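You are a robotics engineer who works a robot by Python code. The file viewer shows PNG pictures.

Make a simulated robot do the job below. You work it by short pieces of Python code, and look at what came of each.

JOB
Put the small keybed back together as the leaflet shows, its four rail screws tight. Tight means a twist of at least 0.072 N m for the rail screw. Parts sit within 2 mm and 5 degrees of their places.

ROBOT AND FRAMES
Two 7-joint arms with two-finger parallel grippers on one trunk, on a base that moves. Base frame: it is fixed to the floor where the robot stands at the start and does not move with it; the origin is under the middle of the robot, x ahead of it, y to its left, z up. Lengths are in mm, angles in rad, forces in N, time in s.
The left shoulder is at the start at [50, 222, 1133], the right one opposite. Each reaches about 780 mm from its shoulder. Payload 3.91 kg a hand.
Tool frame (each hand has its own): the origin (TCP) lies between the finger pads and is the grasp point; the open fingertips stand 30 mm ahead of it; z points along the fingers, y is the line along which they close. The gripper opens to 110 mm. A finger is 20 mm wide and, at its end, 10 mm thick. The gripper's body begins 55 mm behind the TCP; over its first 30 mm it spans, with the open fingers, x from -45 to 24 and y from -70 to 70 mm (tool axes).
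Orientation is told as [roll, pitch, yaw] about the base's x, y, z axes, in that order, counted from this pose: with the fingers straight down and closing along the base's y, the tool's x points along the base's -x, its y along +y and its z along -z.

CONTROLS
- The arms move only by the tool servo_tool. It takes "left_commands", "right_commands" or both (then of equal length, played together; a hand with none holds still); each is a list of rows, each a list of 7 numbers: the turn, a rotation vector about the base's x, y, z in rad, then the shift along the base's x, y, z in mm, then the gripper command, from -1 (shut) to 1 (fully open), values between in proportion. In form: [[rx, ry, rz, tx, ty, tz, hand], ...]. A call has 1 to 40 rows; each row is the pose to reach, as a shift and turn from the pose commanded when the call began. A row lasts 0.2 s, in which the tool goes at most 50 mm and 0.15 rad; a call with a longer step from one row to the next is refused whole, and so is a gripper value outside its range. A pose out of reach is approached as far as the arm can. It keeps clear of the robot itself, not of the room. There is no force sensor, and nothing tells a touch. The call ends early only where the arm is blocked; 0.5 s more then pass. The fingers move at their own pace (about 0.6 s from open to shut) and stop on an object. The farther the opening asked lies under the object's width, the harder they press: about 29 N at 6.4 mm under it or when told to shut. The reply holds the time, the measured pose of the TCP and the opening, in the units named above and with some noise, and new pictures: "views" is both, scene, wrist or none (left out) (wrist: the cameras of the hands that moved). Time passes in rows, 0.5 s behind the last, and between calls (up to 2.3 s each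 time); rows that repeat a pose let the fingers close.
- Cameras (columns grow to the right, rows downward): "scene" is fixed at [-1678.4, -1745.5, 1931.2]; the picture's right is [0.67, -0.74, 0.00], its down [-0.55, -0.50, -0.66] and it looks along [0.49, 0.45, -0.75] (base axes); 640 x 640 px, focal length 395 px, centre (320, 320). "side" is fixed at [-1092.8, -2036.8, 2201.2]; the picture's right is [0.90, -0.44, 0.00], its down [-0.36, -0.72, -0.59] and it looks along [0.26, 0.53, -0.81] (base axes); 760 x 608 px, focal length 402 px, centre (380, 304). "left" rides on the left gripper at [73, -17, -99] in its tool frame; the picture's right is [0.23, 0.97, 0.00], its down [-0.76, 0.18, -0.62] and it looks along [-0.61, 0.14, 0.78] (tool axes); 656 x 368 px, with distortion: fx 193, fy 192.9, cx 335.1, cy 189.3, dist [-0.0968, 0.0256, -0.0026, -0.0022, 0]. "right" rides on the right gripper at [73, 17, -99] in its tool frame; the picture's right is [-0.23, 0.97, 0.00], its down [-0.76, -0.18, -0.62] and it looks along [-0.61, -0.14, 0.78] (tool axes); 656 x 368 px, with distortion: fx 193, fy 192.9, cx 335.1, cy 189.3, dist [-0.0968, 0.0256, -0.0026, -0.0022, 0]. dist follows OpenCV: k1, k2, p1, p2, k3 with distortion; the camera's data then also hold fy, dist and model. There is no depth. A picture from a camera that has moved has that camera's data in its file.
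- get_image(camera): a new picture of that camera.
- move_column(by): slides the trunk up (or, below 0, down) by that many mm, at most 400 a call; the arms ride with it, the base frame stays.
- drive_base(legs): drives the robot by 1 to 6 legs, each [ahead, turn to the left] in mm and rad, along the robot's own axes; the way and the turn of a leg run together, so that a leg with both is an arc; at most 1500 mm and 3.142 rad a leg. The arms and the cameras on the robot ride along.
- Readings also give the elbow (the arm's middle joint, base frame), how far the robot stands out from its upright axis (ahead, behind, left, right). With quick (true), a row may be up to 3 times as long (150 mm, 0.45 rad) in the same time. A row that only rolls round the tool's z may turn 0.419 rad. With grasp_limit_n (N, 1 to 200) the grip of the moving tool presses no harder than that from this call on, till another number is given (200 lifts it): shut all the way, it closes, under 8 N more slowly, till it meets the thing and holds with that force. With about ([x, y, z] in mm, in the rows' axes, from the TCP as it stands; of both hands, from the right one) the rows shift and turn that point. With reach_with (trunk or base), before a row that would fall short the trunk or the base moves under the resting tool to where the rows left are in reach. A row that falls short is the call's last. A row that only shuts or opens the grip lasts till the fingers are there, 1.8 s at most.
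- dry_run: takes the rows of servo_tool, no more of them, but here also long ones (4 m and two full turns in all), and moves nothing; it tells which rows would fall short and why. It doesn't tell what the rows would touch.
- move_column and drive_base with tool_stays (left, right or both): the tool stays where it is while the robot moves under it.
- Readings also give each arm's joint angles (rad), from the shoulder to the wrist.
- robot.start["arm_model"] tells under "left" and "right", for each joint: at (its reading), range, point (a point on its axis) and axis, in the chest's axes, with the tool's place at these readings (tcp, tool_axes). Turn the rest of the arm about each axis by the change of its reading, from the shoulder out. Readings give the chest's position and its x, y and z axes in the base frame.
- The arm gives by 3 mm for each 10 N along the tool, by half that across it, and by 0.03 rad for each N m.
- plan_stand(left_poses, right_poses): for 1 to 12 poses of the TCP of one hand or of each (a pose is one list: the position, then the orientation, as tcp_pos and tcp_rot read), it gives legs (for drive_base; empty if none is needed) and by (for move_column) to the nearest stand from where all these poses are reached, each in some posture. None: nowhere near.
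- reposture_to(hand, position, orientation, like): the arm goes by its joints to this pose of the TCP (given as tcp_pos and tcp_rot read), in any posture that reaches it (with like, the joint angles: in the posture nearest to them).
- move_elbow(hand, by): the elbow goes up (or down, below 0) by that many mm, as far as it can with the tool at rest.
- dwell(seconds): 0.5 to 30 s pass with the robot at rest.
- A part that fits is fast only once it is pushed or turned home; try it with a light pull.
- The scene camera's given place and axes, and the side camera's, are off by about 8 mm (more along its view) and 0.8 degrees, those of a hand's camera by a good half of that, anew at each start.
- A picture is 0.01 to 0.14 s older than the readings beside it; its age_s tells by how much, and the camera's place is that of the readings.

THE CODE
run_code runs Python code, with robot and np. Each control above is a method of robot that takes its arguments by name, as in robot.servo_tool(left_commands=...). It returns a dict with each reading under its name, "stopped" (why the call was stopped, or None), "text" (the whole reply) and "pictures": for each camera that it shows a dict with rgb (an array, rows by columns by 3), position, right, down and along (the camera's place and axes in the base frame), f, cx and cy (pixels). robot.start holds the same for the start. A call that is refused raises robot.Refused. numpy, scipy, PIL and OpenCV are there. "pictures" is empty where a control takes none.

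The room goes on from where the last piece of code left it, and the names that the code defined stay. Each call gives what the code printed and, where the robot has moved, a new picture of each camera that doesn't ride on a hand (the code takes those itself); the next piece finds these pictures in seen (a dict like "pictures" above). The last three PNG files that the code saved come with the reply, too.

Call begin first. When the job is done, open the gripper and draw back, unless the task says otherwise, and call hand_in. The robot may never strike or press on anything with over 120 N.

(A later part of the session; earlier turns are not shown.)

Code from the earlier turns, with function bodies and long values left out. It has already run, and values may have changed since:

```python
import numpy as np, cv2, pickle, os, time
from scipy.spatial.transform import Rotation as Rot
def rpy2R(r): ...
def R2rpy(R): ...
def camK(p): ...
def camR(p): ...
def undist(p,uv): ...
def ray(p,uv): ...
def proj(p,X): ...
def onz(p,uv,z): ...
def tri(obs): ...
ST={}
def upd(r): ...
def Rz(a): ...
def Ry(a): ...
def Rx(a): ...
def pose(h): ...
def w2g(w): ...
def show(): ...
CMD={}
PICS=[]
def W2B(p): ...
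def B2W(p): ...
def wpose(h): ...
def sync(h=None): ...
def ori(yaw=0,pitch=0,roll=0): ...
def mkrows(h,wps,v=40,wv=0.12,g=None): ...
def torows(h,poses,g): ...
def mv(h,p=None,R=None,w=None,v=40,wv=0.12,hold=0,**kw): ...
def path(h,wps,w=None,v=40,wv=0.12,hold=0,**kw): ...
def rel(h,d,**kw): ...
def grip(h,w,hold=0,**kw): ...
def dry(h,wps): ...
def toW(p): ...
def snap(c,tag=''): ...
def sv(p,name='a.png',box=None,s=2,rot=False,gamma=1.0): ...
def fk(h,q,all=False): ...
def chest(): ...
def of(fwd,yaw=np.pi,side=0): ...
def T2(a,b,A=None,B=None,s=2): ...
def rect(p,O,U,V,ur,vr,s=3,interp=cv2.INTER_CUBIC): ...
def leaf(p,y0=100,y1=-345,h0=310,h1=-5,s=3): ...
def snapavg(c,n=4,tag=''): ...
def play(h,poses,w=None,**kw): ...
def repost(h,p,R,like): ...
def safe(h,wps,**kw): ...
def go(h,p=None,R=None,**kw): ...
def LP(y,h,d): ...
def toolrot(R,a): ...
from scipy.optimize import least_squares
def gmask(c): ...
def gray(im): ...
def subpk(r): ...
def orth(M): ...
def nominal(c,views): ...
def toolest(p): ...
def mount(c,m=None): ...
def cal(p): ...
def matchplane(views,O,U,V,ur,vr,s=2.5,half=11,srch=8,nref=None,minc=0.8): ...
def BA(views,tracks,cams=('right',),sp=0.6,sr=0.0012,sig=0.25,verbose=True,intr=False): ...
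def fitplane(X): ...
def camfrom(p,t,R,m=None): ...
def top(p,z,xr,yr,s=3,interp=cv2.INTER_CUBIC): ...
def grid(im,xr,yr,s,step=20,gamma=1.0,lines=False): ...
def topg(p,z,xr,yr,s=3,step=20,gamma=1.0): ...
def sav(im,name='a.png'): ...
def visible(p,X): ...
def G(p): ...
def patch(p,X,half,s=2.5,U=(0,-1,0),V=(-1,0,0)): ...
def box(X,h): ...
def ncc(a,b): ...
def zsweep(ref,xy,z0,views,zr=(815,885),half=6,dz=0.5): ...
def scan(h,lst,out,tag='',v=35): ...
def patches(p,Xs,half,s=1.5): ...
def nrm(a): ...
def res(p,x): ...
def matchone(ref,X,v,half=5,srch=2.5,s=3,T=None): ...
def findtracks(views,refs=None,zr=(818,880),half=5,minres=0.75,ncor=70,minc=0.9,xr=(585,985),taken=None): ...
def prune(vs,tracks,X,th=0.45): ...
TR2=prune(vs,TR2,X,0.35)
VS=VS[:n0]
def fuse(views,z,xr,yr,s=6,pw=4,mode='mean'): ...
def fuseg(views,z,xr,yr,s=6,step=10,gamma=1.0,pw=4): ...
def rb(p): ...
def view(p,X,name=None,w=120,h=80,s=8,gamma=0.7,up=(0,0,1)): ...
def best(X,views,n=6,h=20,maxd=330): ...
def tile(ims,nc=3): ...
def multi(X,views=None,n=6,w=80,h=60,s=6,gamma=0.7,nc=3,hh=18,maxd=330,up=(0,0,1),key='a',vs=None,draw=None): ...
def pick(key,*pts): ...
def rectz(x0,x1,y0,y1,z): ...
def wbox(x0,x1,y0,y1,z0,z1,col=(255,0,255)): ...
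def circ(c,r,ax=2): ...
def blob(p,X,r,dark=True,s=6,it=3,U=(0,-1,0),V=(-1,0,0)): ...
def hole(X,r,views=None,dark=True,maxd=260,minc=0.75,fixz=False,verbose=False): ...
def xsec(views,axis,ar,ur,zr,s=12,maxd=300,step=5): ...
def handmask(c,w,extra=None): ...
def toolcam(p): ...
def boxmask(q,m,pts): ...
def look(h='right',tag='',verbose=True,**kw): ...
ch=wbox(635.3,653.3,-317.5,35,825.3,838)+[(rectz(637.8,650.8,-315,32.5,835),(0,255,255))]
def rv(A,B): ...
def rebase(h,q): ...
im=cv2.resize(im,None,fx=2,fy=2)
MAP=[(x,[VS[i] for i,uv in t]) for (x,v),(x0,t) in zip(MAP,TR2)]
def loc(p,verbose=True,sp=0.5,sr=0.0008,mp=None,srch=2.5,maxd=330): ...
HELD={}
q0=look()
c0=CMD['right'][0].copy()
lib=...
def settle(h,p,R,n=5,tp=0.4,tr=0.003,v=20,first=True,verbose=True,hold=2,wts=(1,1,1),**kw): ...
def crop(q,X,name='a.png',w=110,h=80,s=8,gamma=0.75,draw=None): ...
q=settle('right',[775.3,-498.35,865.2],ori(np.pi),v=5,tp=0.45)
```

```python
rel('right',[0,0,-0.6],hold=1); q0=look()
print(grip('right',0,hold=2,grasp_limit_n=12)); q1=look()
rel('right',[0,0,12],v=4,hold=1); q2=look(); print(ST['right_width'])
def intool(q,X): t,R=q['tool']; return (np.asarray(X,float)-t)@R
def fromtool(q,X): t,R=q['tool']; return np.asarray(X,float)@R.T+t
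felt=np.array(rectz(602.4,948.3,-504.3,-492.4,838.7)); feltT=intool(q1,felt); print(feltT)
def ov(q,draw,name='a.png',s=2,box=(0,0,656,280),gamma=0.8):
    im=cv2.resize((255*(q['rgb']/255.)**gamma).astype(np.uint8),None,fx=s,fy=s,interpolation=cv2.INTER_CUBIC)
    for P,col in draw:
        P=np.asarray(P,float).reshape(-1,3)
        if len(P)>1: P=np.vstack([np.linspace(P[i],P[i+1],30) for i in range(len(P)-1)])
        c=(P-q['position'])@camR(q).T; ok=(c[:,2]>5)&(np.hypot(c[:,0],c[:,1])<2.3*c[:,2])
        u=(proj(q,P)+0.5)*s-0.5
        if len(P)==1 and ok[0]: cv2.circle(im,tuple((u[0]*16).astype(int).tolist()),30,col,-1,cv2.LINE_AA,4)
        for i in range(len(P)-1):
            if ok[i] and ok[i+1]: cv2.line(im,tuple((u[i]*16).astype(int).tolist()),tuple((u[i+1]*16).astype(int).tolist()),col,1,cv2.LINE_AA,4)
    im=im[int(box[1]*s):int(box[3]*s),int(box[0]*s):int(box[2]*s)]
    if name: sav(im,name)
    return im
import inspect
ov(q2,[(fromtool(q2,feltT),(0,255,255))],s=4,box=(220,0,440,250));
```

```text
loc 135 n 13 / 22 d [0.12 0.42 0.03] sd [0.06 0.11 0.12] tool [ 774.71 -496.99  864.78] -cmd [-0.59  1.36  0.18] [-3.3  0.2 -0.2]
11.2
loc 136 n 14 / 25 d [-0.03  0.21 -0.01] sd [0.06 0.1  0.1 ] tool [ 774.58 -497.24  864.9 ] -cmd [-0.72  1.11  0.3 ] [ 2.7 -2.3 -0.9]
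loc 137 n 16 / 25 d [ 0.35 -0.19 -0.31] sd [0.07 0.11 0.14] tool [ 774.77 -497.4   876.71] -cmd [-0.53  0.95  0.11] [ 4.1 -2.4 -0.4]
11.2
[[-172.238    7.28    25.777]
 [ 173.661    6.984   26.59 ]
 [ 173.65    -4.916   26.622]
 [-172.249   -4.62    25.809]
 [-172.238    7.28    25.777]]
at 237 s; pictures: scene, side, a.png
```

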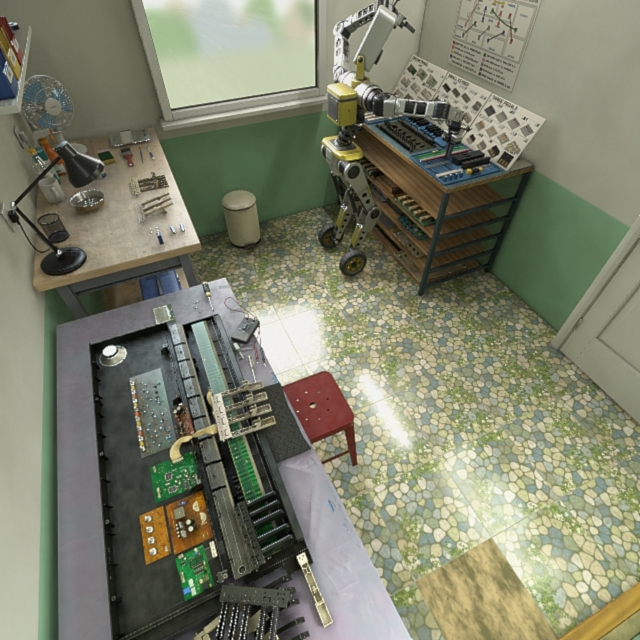

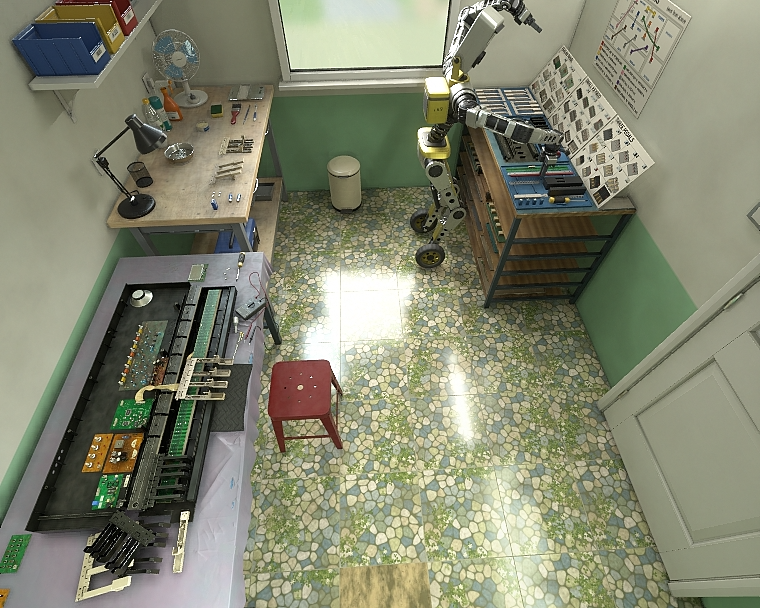

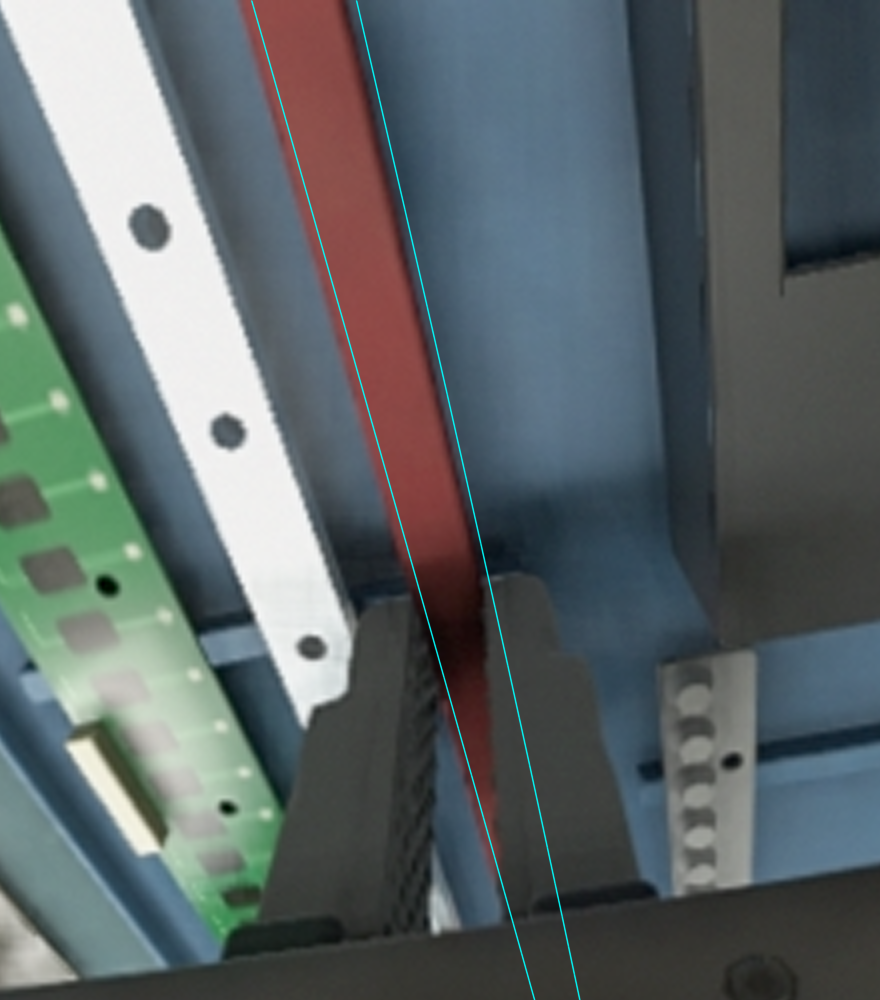

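```python
lib=r'''
def edge(p,A,B,N,rng=2.5,sign=0,n=12,chan=None,each=False):
    """offset along N of the strongest edge near the segment A-B (in p's frame)"""
    A=np.asarray(A,float);B=np.asarray(B,float);N=np.asarray(N,float); t=np.arange(-rng,rng+1e-6,0.1)
    P=np.linspace(A,B,n)[:,None,:]+t[None,:,None]*N; uv=proj(p,P).astype(np.float32)
    img=p['rgb'].astype(np.float32); img=img.mean(2) if chan is None else img@np.asarray(chan,np.float32)
    I=cv2.remap(img,uv[...,0],uv[...,1],cv2.INTER_CUBIC).mean(0); g=np.gradient(cv2.GaussianBlur(I[None],(0,0),1.5,borderType=cv2.BORDER_REPLICATE)[0])
    g=np.abs(g) if sign==0 else g*sign; k=int(g.argmax()); lo=hi=k
    while lo>0 and g[lo-1]>0.6*g[k]: lo-=1
    while hi<len(g)-1 and g[hi+1]>0.6*g[k]: hi+=1
    w=g[lo:hi+1]-0.6*g[k]; return float((w*t[lo:hi+1]).sum()/(w.sum()+1e-9))
def intool(q,X): t,R=q['tool']; return (np.asarray(X,float)-t)@R
def fromtool(q,X): t,R=q['tool']; return np.asarray(X,float)@R.T+t
def corners(x0,x1,y0,y1,z0,z1,n=6): return [(x,y,z) for x in np.linspace(x0,x1,n) for y in np.linspace(y0,y1,3) for z in(z0,z1)]
'''
open('lib19.py','w').write(lib); exec(lib)
tq=toolcam(q2)
for x in(15,35,55,70): print(x,round(-6+edge(tq,(x,-6,26.3),(x+10,-6,26.3),(0,1,0),chan=(1,0,-1),sign=1),2),round(6+edge(tq,(x,6,26.3),(x+10,6,26.3),(0,1,0),chan=(1,0,-1),sign=-1),2))
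HELD['right']=[corners(-60,85,-7,7,25,33)]
safe('right',[([775,-498,950],None),([700,-300,950],ori(1.25*np.pi)),([644.3,-141,950],ori(1.5*np.pi))],v=25,wv=0.1)
q=settle('right',[644.3,-141.1,900],ori(1.5*np.pi),v=10); show()
tq=toolcam(q)
for x in(15,35,55,70): print(x,round(-6+edge(tq,(x,-6,26.3),(x+10,-6,26.3),(0,1,0),chan=(1,0,-1),sign=1),2),round(6+edge(tq,(x,6,26.3),(x+10,6,26.3),(0,1,0),chan=(1,0,-1),sign=-1),2))
ov(q,ch[1:2]+ch[-1:]);
```

```text
15 -6.41 5.68
35 -6.39 5.66
55 -6.33 5.69
70 -6.34 5.73
 settle 138 n 1 err [-0.47  1.1   0.75] [ 5.2 -1.  -1.4]
 settle 139 n 2 err [-0.38 -0.48 -1.18] [-2.5  0.3 -0.3]
 settle 140 n 1 err [0.08 0.59 0.21] [-2.4  2.5 -1.6]
 settle 141 n 3 err [ 0.28 -0.02 -0.76] [-2.1  2.1 -0.7]
 settle 142 n 3 err [ 0.17 -0.27  0.6 ] [2.  0.4 5.9]
left W pos [ 719.6   39.7 1379.1] rpy [ 0.001  0.998 -3.139] w 109.8 q [2.651, 0.901, -1.751, 1.817, -1.548, 1.447, 0.911] elb [ 425.  251. 1338.]
right W pos [ 644.4 -141.3  899.5] rpy [-0.     0.002 -1.564] w 11.2 q [1.642, 0.075, -1.89, 1.674, -1.529, 1.25, 0.007] elb [ 628. -416. 1177.]
t 246.2 base [182.7, -288.0, -0.397] chestW [ 278.8 -191.8 1164.7] out [471.0, 293.0, 509.0, 293.0] trunk [-404.0, 78.0]
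15 -6.48 5.53
35 -6.5 5.7
55 -6.49 5.69
70 -6.44 5.73
at 246 s; pictures: scene, side, a.png
```

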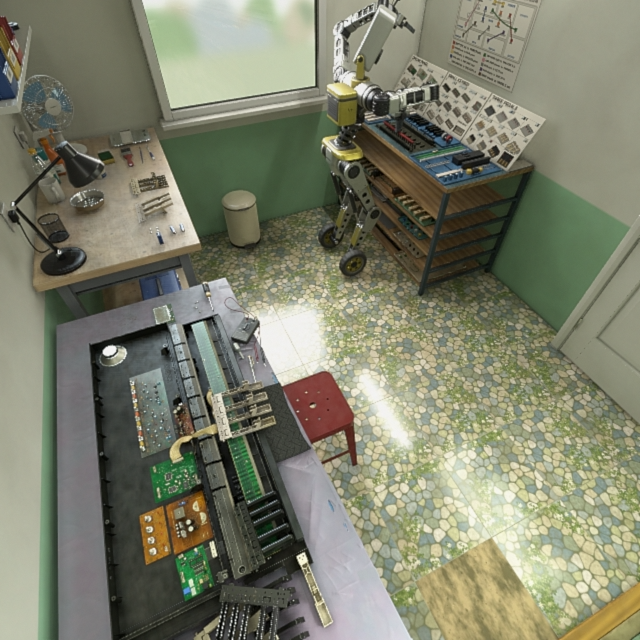

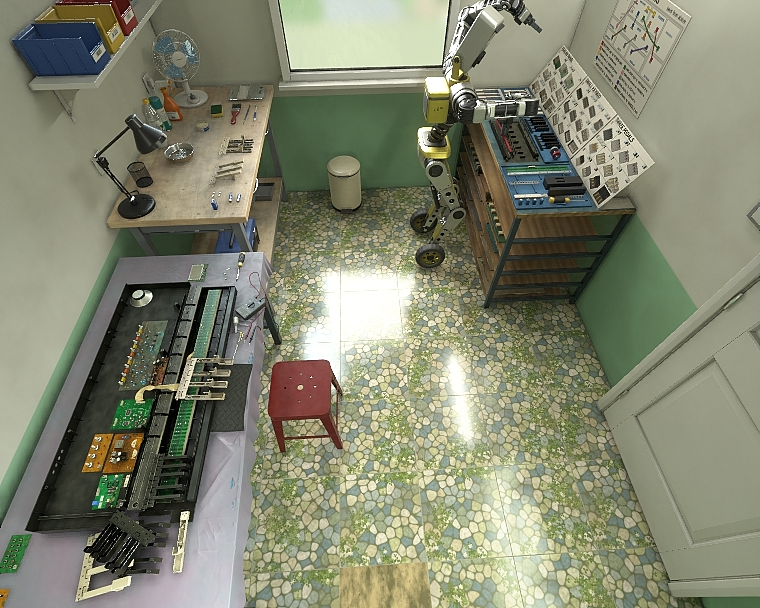

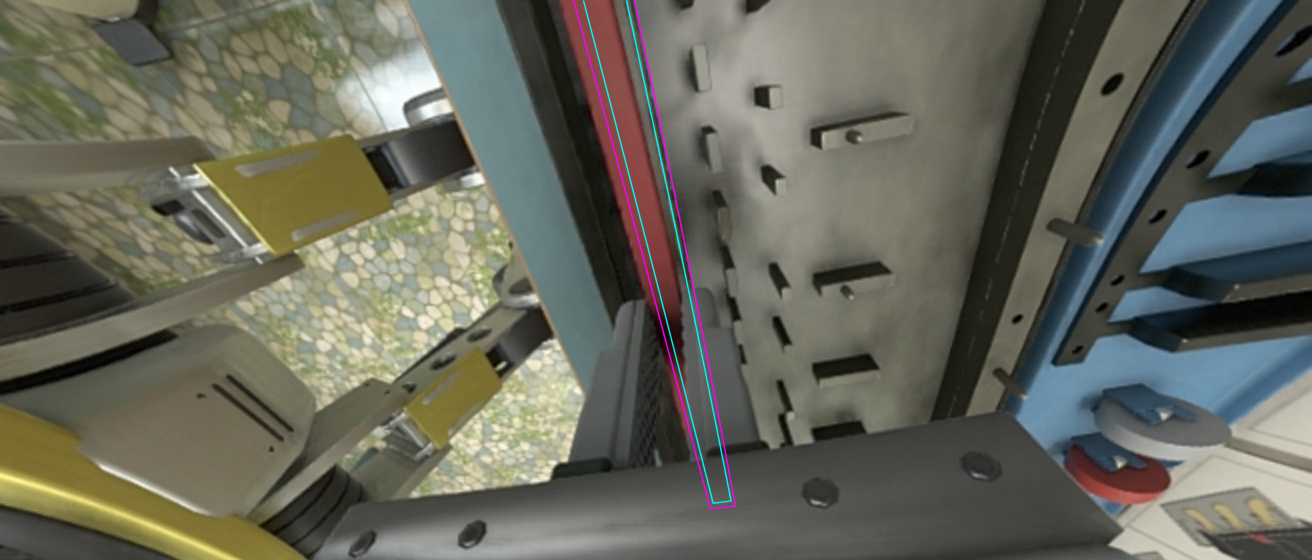

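```python
p0,R0c=CMD['right']; q0=look(verbose=False)
for ax,nm in((Rz,'z'),(Rx,'x')):
    for k in [2,4,6,8,10,12,14,12,10,8,6,4,2,0,-2,-4,-6,-4,-2,0]:
        mv('right',p0,ax(k*1e-3)@R0c,hold=0); qq=cal(snap('right')); print(nm,k,(rv(qq['tool'][1],ori(1.5*np.pi))*1000).round(1),ST['right_joint angles'])
```

```text
z 2 [2.  0.5 4.9] [1.642, 0.075, -1.89, 1.674, -1.529, 1.25, 0.007]
z 4 [2.6 1.  5.5] [1.642, 0.075, -1.89, 1.674, -1.529, 1.25, 0.007]
z 6 [ 2.3  1.5 14.3] [1.642, 0.075, -1.89, 1.674, -1.529, 1.25, -0.002]
z 8 [ 2.3  1.5 14.4] [1.642, 0.075, -1.89, 1.674, -1.529, 1.25, -0.002]
z 10 [ 2.4  1.6 14.3] [1.642, 0.075, -1.89, 1.674, -1.529, 1.25, -0.002]
z 12 [ 2.4  1.5 14.2] [1.642, 0.075, -1.89, 1.674, -1.529, 1.25, -0.002]
z 14 [ 2.4  1.5 14.2] [1.642, 0.075, -1.89, 1.674, -1.529, 1.25, -0.002]
z 12 [ 2.4  1.5 14.2] [1.642, 0.075, -1.89, 1.674, -1.529, 1.25, -0.002]
z 10 [ 2.4  1.5 14.2] [1.642, 0.075, -1.89, 1.674, -1.529, 1.25, -0.002]
z 8 [ 2.3  1.5 14.1] [1.642, 0.075, -1.89, 1.674, -1.529, 1.25, -0.002]
z 6 [ 2.4  1.5 14.2] [1.642, 0.075, -1.89, 1.674, -1.529, 1.25, -0.002]
z 4 [ 2.4  1.5 14.2] [1.642, 0.075, -1.89, 1.674, -1.529, 1.25, -0.002]
z 2 [1.5 0.1 6.2] [1.642, 0.075, -1.89, 1.674, -1.529, 1.25, 0.007]
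z 0 [1.5 0.1 5.1] [1.642, 0.075, -1.89, 1.674, -1.529, 1.25, 0.007]
z -2 [1.5 0.6 6.7] [1.642, 0.075, -1.89, 1.674, -1.529, 1.25, 0.007]
z -4 [1.5 0.6 6.8] [1.642, 0.075, -1.89, 1.674, -1.529, 1.25, 0.007]
z -6 [ 1.3 -0.2  5.4] [1.642, 0.072, -1.89, 1.669, -1.527, 1.25, 0.005]
z -4 [1.3 0.9 4.5] [1.641, 0.072, -1.89, 1.669, -1.527, 1.25, 0.005]
z -2 [1.4 0.9 4.6] [1.641, 0.072, -1.89, 1.669, -1.529, 1.25, 0.005]
z 0 [1.3 0.9 4.6] [1.641, 0.072, -1.89, 1.669, -1.529, 1.25, 0.005]
x 2 [1.3 0.9 4.6] [1.642, 0.072, -1.89, 1.669, -1.529, 1.25, 0.005]
x 4 [1.5 0.1 5.3] [1.642, 0.073, -1.89, 1.674, -1.529, 1.25, 0.007]
x 6 [ 1.4 -0.   5.3] [1.642, 0.075, -1.89, 1.674, -1.529, 1.25, 0.007]
x 8 [ 8.6 -3.3  6.1] [1.642, 0.08, -1.89, 1.682, -1.536, 1.243, 0.012]
x 10 [ 8.8 -3.2  6. ] [1.642, 0.08, -1.89, 1.682, -1.536, 1.241, 0.012]
x 12 [ 9.8 -3.1  5.8] [1.642, 0.08, -1.89, 1.681, -1.536, 1.241, 0.012]
x 14 [ 9.8 -3.1  5.7] [1.642, 0.08, -1.89, 1.681, -1.536, 1.241, 0.012]
x 12 [ 9.8 -3.1  5.8] [1.642, 0.08, -1.89, 1.681, -1.536, 1.241, 0.012]
x 10 [ 9.8 -3.1  5.8] [1.642, 0.08, -1.89, 1.681, -1.536, 1.241, 0.012]
x 8 [ 9.8 -3.1  5.8] [1.642, 0.08, -1.89, 1.681, -1.536, 1.241, 0.012]
x 6 [ 9.8 -3.1  5.8] [1.642, 0.08, -1.89, 1.681, -1.536, 1.241, 0.012]
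x 4 [11.1 -3.9  4.4] [1.642, 0.079, -1.888, 1.677, -1.532, 1.243, 0.01]
x 2 [2.3 2.3 4.8] [1.642, 0.072, -1.888, 1.669, -1.525, 1.251, 0.007]
x 0 [2.2 2.2 5. ] [1.642, 0.072, -1.888, 1.669, -1.525, 1.251, 0.005]
x -2 [1.6 2.5 7.3] [1.642, 0.075, -1.888, 1.674, -1.527, 1.251, 0.007]
x -4 [1.5 1.9 7.2] [1.644, 0.075, -1.888, 1.674, -1.527, 1.251, 0.007]
x -6 [-6.3  4.9  4.6] [1.642, 0.068, -1.89, 1.663, -1.522, 1.258, 0.003]
x -4 [-6.4  4.9  4.6] [1.641, 0.068, -1.89, 1.663, -1.522, 1.258, 0.003]
x -2 [1.7 0.6 6.5] [1.642, 0.075, -1.888, 1.674, -1.527, 1.251, 0.007]
x 0 [1.8 0.6 6.4] [1.642, 0.075, -1.888, 1.674, -1.527, 1.251, 0.007]
at 259 s; pictures: scene, side
```

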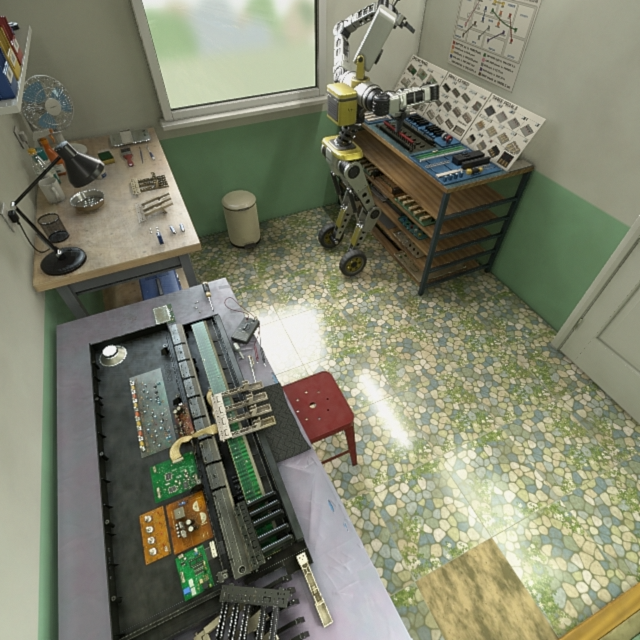

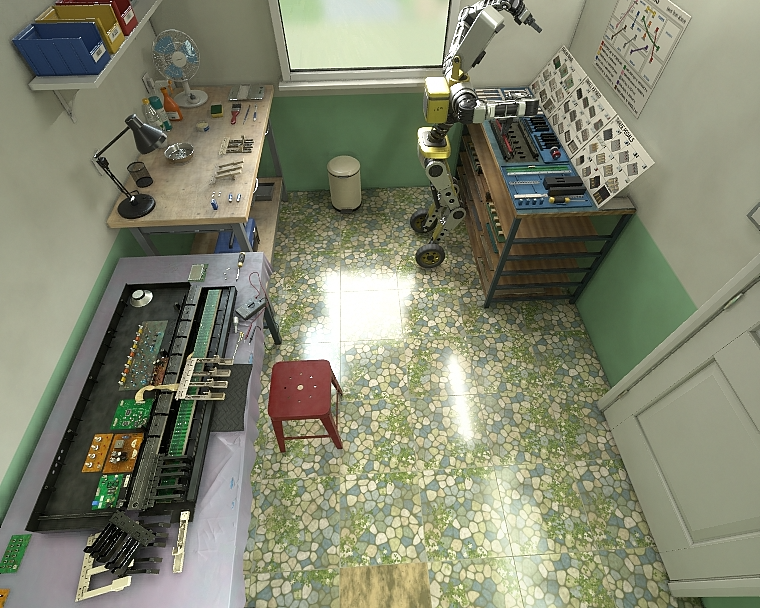

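```python
lib=r'''
def settle(h,p,R,n=5,tp=0.45,tr=0.0052,v=20,first=True,verbose=True,hold=1,wts=(1,1,1),g0=0.8,**kw):
    p=np.asarray(p,float)
    if first: mv(h,p,R,v=v,hold=hold,**kw)
    for i in range(n):
        q=look(h,verbose=False); e=q['tool'][0]-p; er=W2B(rv(q['tool'][1],R))
        if verbose: print(' settle',q['id'],'n',q['nloc'],'err',e.round(2),(B2W(er)*1000).round(1))
        if (np.abs(e*wts).max()<tp and np.abs(er).max()<tr) or i==n-1: break
        g=g0 if i==0 else 0.6
        c=np.where(np.abs(er)>tr,er*0.9,0)
        CMD[h]=(CMD[h][0]+g*e*(np.asarray(wts)>0),Rot.from_rotvec(B2W(c)).as_matrix()@CMD[h][1])
        mv(h,p,R,v=v,hold=hold)
    return q
'''
open('lib20.py','w').write(lib); exec(lib)
RF=ori(1.5*np.pi)
q=settle('right',[644.7,-141.8,885],RF,v=8,tr=0.0048)
q=settle('right',[644.7,-141.8,873],RF,v=4,g0=0.5)
ov(q,ch[1:2]+ch[-1:],s=4,box=(220,0,440,250));
```

```text
settle 184 n 2 err [ 0.12 -0.49  0.83] [1.7 0.9 4.4]
 settle 185 n 2 err [ 0.17 -0.43  0.67] [ 1.8 -0.4  4.6]
 settle 186 n 1 err [ 0.22 -0.56 -0.13] [2.2 0.5 4.6]
 settle 187 n 2 err [ 0.44  0.36 -0.29] [1.6 0.6 4.7]
 settle 188 n 2 err [ 0.32 -0.51 -1.86] [1.3 0.5 4.3]
 settle 189 n 1 err [0.43 0.17 0.1 ] [1.3 0.3 4.8]
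at 263 s; pictures: scene, side, a.png
```

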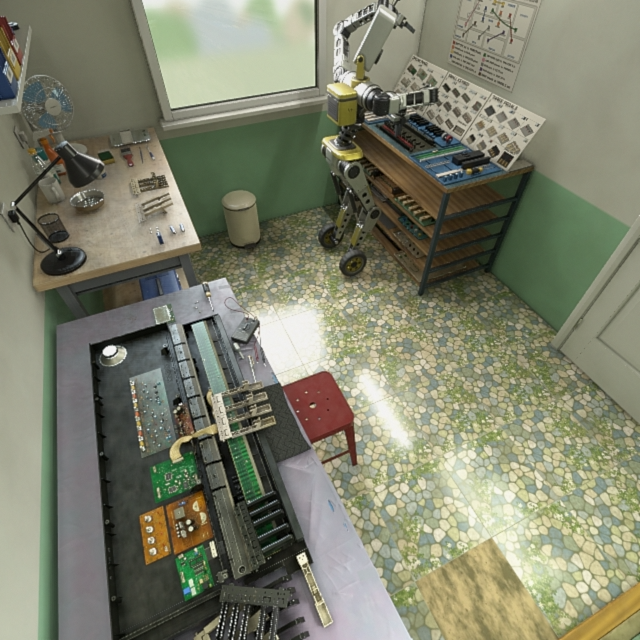

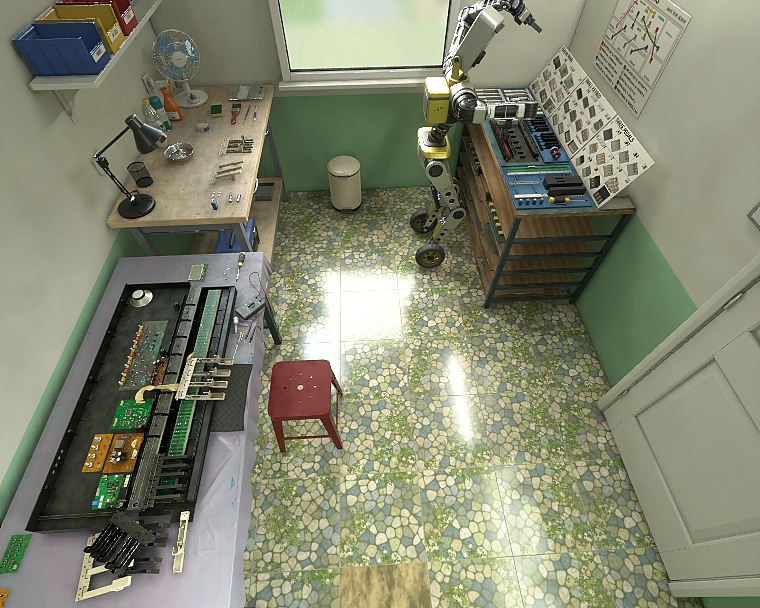

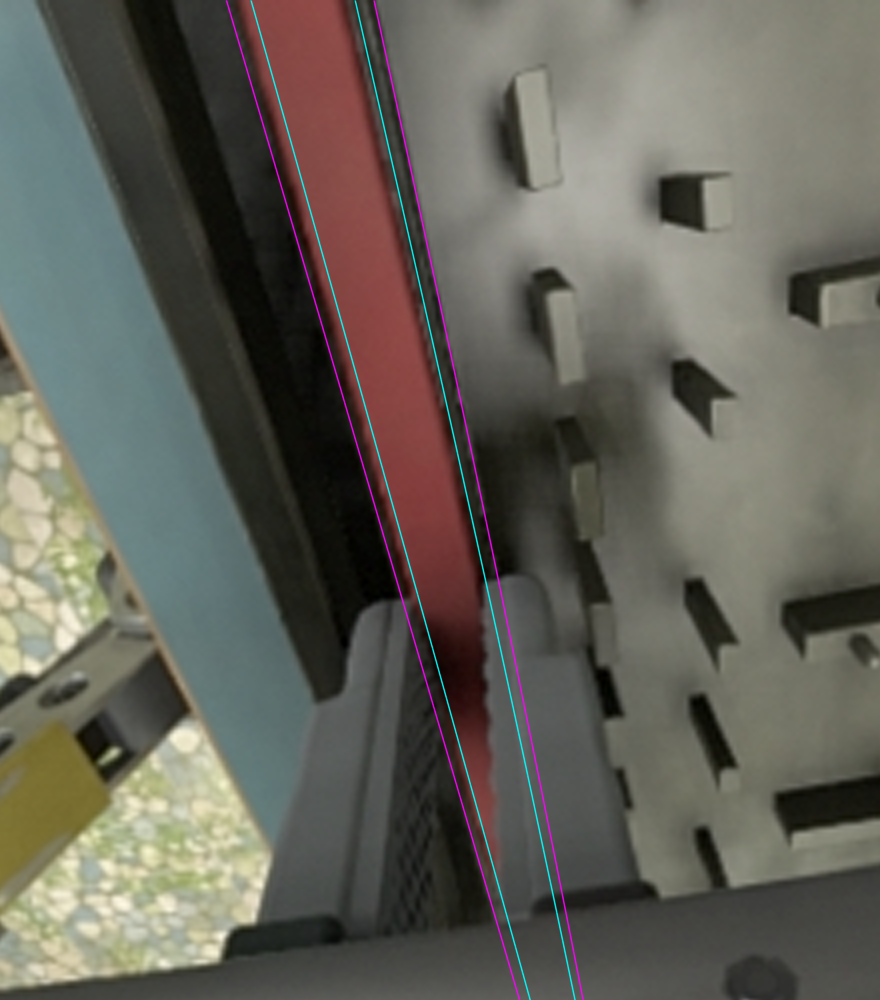

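```python
def feltline(q):
    tq=toolcam(q); return [(round(-6+edge(tq,(x,-6,26.3),(x+10,-6,26.3),(0,1,0),chan=(1,-.5,-.5),sign=1),2),round(6+edge(tq,(x,6,26.3),(x+10,6,26.3),(0,1,0),chan=(1,-.5,-.5),sign=-1),2)) for x in(15,70)]
print(feltline(q))
for z in(870.5,868.5,867,865.5):
    mv('right',[644.5,-141.8,z],RF,v=2,hold=1); q=look(); print(z,feltline(q),ST['right_width'])
```

```text
[(-6.45, 5.45), (-6.41, 5.64)]
loc 190 n 1 / 4 d [-0.3 -0.2 -0. ] sd [0.22 0.3  0.36] tool [ 643.88 -140.87  871.11] -cmd [-0.62  0.93  0.61] [ 1.4 -0.6  4.3]
870.5 [(-6.44, 5.41), (-6.39, 5.59)] 11.2
loc 191 n 1 / 4 d [-0.08 -0.17 -0.11] sd [0.36 0.3  0.32] tool [ 644.94 -141.55  869.08] -cmd [0.44 0.25 0.58] [1.3 0.6 4.4]
868.5 [(-6.42, 5.41), (-6.39, 5.59)] 11.2
loc 192 n 1 / 4 d [-0.35 -0.12 -0.05] sd [0.29 0.32 0.35] tool [ 643.95 -141.19  868.98] -cmd [-0.55  0.61  1.98] [ 2.8 -0.   4.2]
867 [(-6.4, 5.43), (-6.37, 5.64)] 11.2
loc 193 n 1 / 4 d [-0.15 -0.06 -0.1 ] sd [0.37 0.35 0.36] tool [ 644.23 -141.52  868.02] -cmd [-0.27  0.28  2.52] [ 4.2 -0.2  4. ]
865.5 [(-6.4, 5.41), (-6.34, 5.63)] 11.2
at 266 s; pictures: scene, side
```

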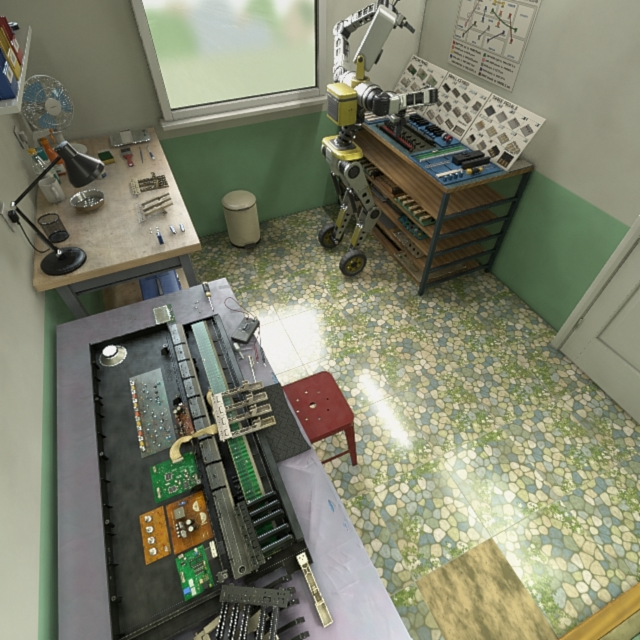

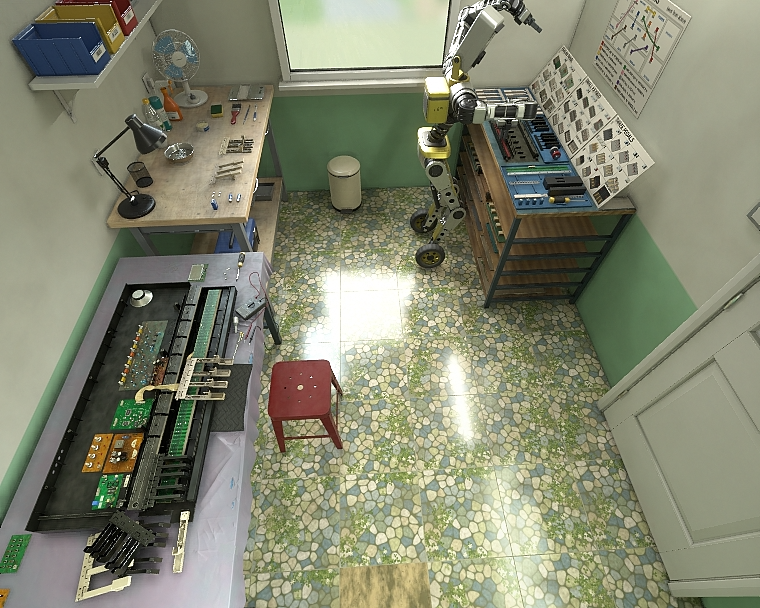

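```python
mv('right',[644.5,-141.8,867.5],RF,v=2)
print(grip('right',15,hold=2)); HELD['right']=None
rel('right',[0,0,45],v=8); grip('right',100)
V=[]
scan('right',[([620,0,925],of(0.45)),([690,0,920],of(0.0)),([690,-290,920],of(0.0)),([600,-290,925],of(0.45))],V,'check')
V=[loc(p) for p in V]
fd=[(rectz(638.3,650.3,-314.1,31.9,841.5),(0,255,255))]
multi([645,25,840],vs=V[:2],w=60,h=45,s=9,key='a',draw=fd,nc=2,up=(1,0,0)); multi([645,-308,840],vs=V[2:],w=60,h=45,s=9,key='b',draw=fd,nc=2,up=(1,0,0))
```

```text
15.1
right hand would fall short: row 4 (row 4: joint 2 at its end (1 is at the shoulder); short by 7.0 mm and 0.035 rad; no clear posture reaches the last pose from here; it does with the base 100.0 mm ahead and 0.0 to the left; it does with the tool turned by [0.244, -0.105, 0.0] rad about the base axes; with reach_with the robot looks for a place from which the rows are in reach)
skip [690, 0, 920] dry
loc 194 n 13 / 18 d [-0.6   0.01 -0.36] sd [0.13 0.2  0.12] tool [619.16   1.16 924.62] -cmd [-0.84  1.16 -0.38] [-1.6 -0.2  4.7]
loc 195 n 35 / 38 d [ 0.32  0.28 -0.46] sd [0.09 0.11 0.09] tool [ 689.31 -290.74  922.22] -cmd [-0.69 -0.74  2.22] [0.7 1.4 4.7]
loc 196 n 23 / 24 d [-0.21  0.26 -0.14] sd [0.15 0.18 0.27] tool [ 599.38 -289.19  925.7 ] -cmd [-0.62  0.81  0.7 ] [-3.2  1.2  3.1]
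at 276 s; pictures: scene, side, a.png, b.png
```

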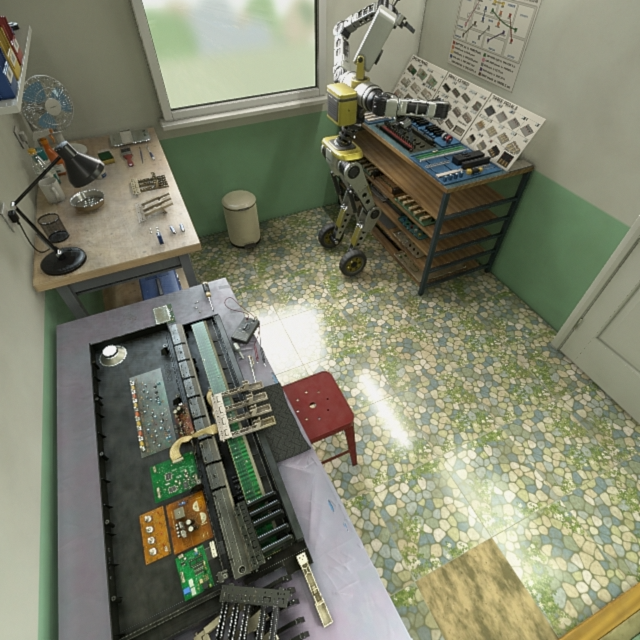

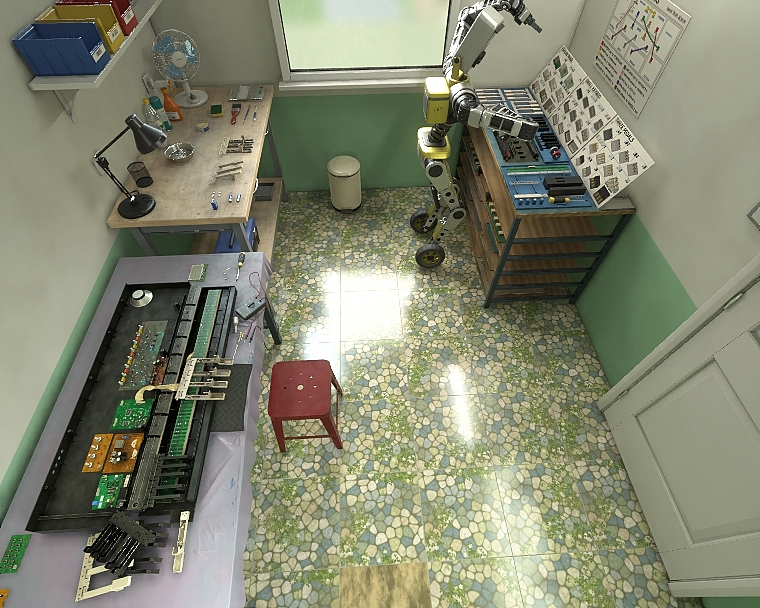

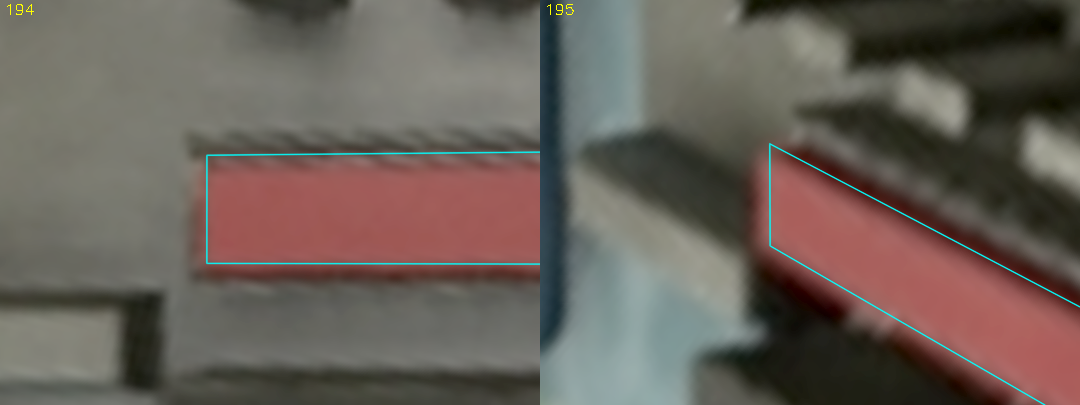

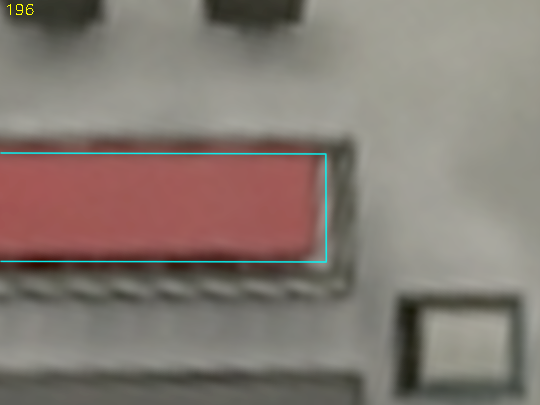

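```python
scan('right',[([740,-40,925],Rz(0.3)@of(0.25)),([700,-20,915],Rz(1.57)@of(0.8))],V,'check'); V[-2:]=[loc(p) for p in V[-2:]]
for v in V:
    s=''
    for y in(15,-60,-200,-290):
        if visible(v,box([644,y,841],12)) and np.linalg.norm(v['position']-[644,y,841])<260:
            a=638.3+edge(v,(638.3,y-10,841.5),(638.3,y+10,841.5),(1,0,0),chan=(1,0,0),sign=1); b=650.3+edge(v,(650.3,y-10,841.5),(650.3,y+10,841.5),(1,0,0),chan=(1,0,0),sign=-1)
            s+=' y%d: %.2f %.2f;'%(y,a,b)
    print(v['id'],v['position'].round(0),s)
multi([645,25,840],vs=V[-2:],w=60,h=45,s=9,key='a',draw=fd,nc=2,up=(0,0,1)); multi([645,-308,840],vs=V[1:3],w=60,h=45,s=9,key='b',draw=fd,nc=2,up=(1,0,0))
```

```text
loc 197 n 32 / 43 d [0.4  0.16 0.19] sd [0.08 0.11 0.09] tool [739.17 -39.97 924.69] -cmd [-0.83  0.03 -0.31] [-2.3 -5.1  5. ]
loc 198 n 25 / 33 d [-0.28 -0.34 -0.58] sd [0.16 0.16 0.19] tool [700.89 -19.88 915.16] -cmd [0.89 0.12 0.16] [ 0.9 -6.3  0.8]
194 [ 641.  -14. 1039.]  y15: 637.85 650.16;
195 [ 758. -305. 1016.]  y-290: 637.16 649.71;
196 [ 621. -304. 1040.]  y-200: 638.88 649.72; y-290: 639.14 650.19;
197 [ 785.  -41. 1033.] 
198 [ 715.  -39. 1030.]  y15: 636.97 649.30;
at 281 s; pictures: scene, side, a.png, b.png
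```

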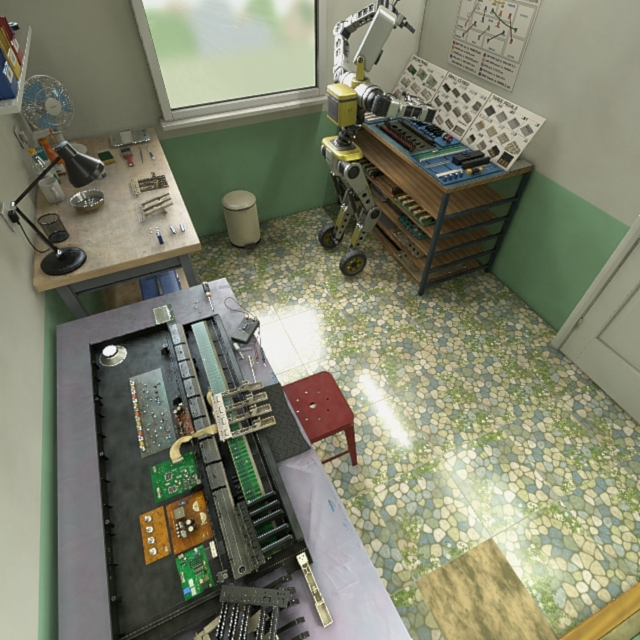

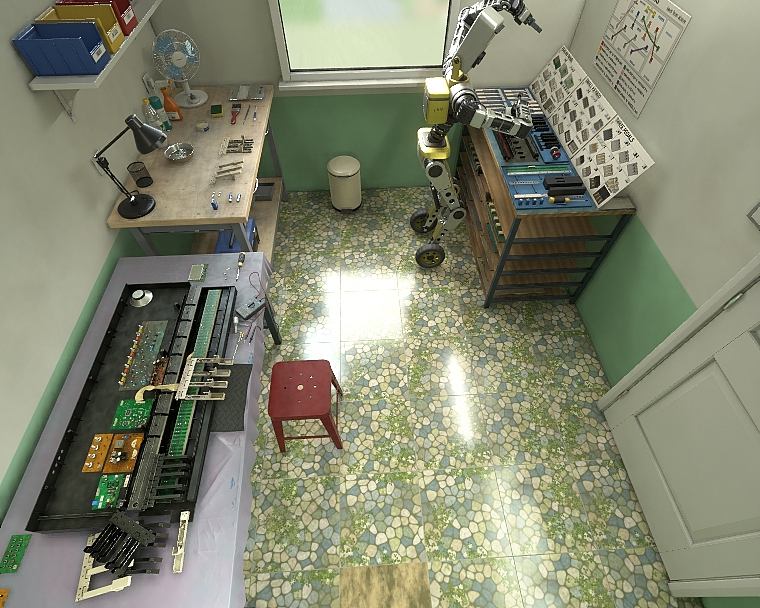

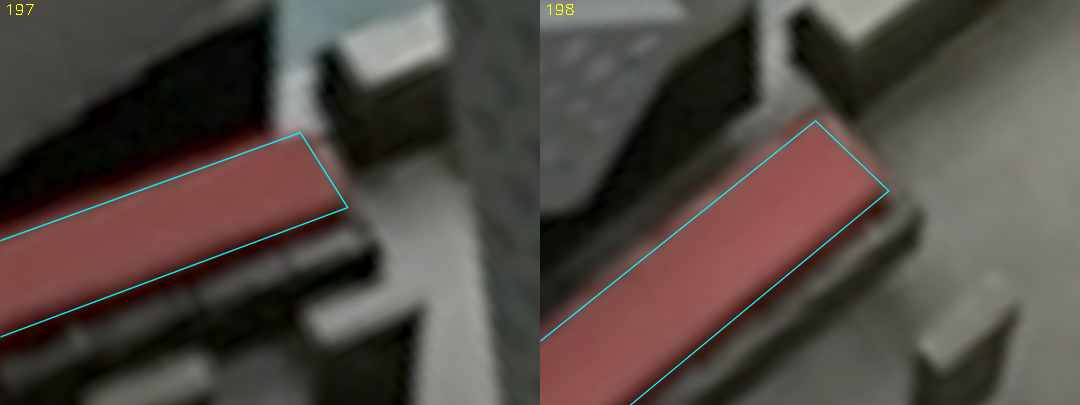

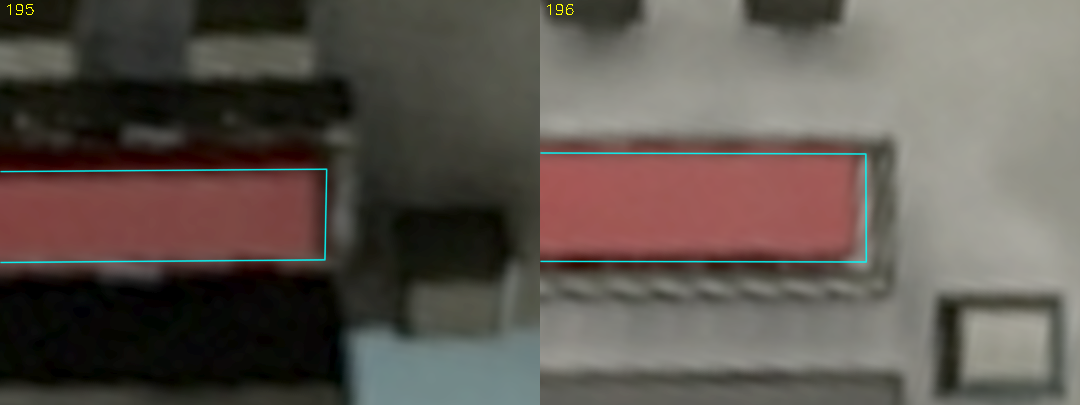

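```python
lib=r'''
def probe(h,p,R,zs,v=2,show_=True):
    out=[]
    for z in zs:
        mv(h,[p[0],p[1],z],R,v=v,hold=1); q=look(h,verbose=False); out.append((z,round(float(q['tool'][0][2]),2),q['nloc']))
    if show_: print('probe',np.round(p[:2],1),' '.join('%.1f>%.1f(%d)'%o for o in out))
    return q
'''
open('lib21.py','w').write(lib); exec(lib)
go('right',[660,-150,920],of(0),w=0)
for y in(-285,-141):
    go('right',[644.3,y,900],of(0))
    settle('right',[644.3,y,880],of(0),n=3,v=8)
    probe('right',[644.3,y],of(0),[876,874,873,872,871,870,869,868,870,872,874])
    rel('right',[0,0,25],v=10)
```

```text
settle 199 n 17 err [-0.73  0.73  1.06] [-5.  -3.4  4.4]
 settle 200 n 17 err [ 0.41 -0.92 -0.4 ] [ 9.2 -0.1  1.8]
 settle 201 n 19 err [ 0.18  0.13 -0.3 ] [-4.1 -2.9  3.3]
<string>:3: RuntimeWarning: invalid value encountered in cast
probe [ 644.3 -285. ] 876.0>875.0(18) 874.0>873.4(17) 873.0>872.4(17) 872.0>872.0(18) 871.0>872.0(18) 870.0>872.0(18) 869.0>872.0(18) 868.0>872.0(18) 870.0>872.0(17) 872.0>872.0(16) 874.0>873.5(15)
 settle 213 n 6 err [-0.12  0.62  0.51] [-3.4 -3.4  3.7]
 settle 214 n 6 err [-0.25  0.53 -0.53] [-3.5 -3.7  2.6]
 settle 215 n 8 err [0.48 0.26 0.31] [-3.7 -4.2  3.7]
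probe [ 644.3 -141. ] 876.0>876.3(8) 874.0>874.2(7) 873.0>873.1(7) 872.0>872.0(7) 871.0>872.0(7) 870.0>872.0(7) 869.0>871.9(7) 868.0>872.0(7) 870.0>872.0(7) 872.0>872.0(7) 874.0>873.0(7)
at 306 s; pictures: scene, side
```

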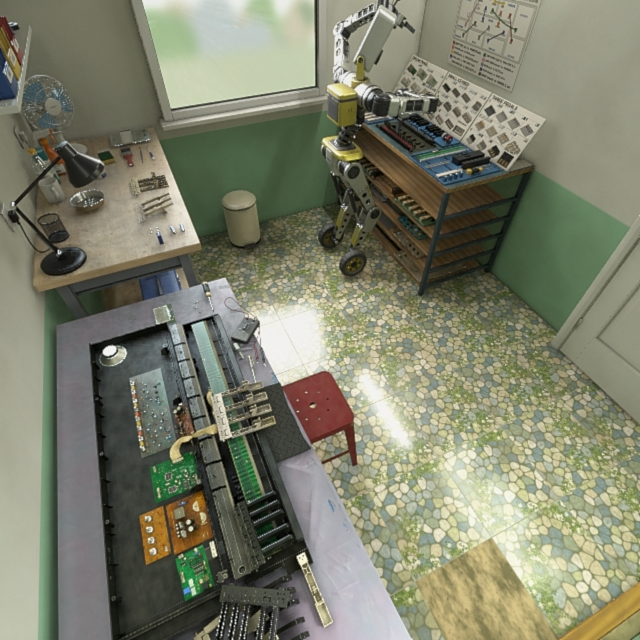

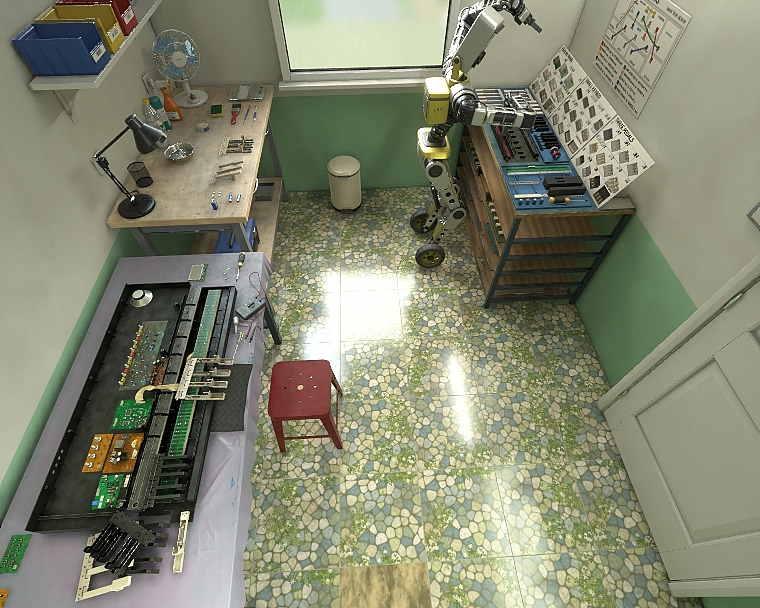

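```python
go('right',[644.3,-20,900],of(0.0))
settle('right',[644.3,-20,880],of(0),n=3,v=8)
probe('right',[644.3,-20],of(0),[875,873,871,869,868,872,875]); rel('right',[0,0,30],v=10)
go('right',[795,-246,910],of(0.0))
settle('right',[795,-246,890],of(0),n=3,v=8)
probe('right',[795,-246],of(0),[885,883,881,880,879,885]); rel('right',[0,0,30],v=10); show()
```

```text
settle 227 n 6 err [ 0.52 -0.99 -1.41] [-3.6 -3.2  3.2]
 settle 228 n 5 err [-0.19  0.73 -0.44] [-3.5 -2.3  4.3]
 settle 229 n 7 err [-0.38  1.    0.89] [-4.4 -3.   4.1]
probe [644.3 -20. ] 875.0>875.7(6) 873.0>874.7(4) 871.0>871.8(5) 869.0>871.9(5) 868.0>871.8(5) 872.0>872.7(6) 875.0>876.1(7)
 settle 237 n 36 err [ 0.2   0.27 -0.18] [-4.3 -3.3  2.8]
 settle 238 n 35 err [0.35 0.03 0.95] [-0.6  3.8  4. ]
 settle 239 n 39 err [-0.55  0.66  0.07] [0.3 4.  3.7]
probe [ 795 -246] 885.0>885.5(33) 883.0>883.2(33) 881.0>882.4(31) 880.0>882.4(30) 879.0>882.5(32) 885.0>885.5(33)
left W pos [ 718.6   39.7 1378.5] rpy [ 0.001  0.998 -3.139] w 109.8 q [2.655, 0.895, -1.751, 1.808, -1.545, 1.449, 0.906] elb [ 424.  252. 1341.]
right W pos [ 794.9 -246.9  916.7] rpy [-0.001 -0.002 -3.136] w 0.2 q [1.491, 0.281, -1.639, 1.262, -1.614, 1.463, 0.986] elb [ 621. -475. 1141.]
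t 324.1 base [182.7, -288.0, -0.397] chestW [ 280.7 -190.9 1162.8] out [615.0, 293.0, 508.0, 349.0] trunk [-404.0, 78.0]
at 324 s; pictures: scene, side
```

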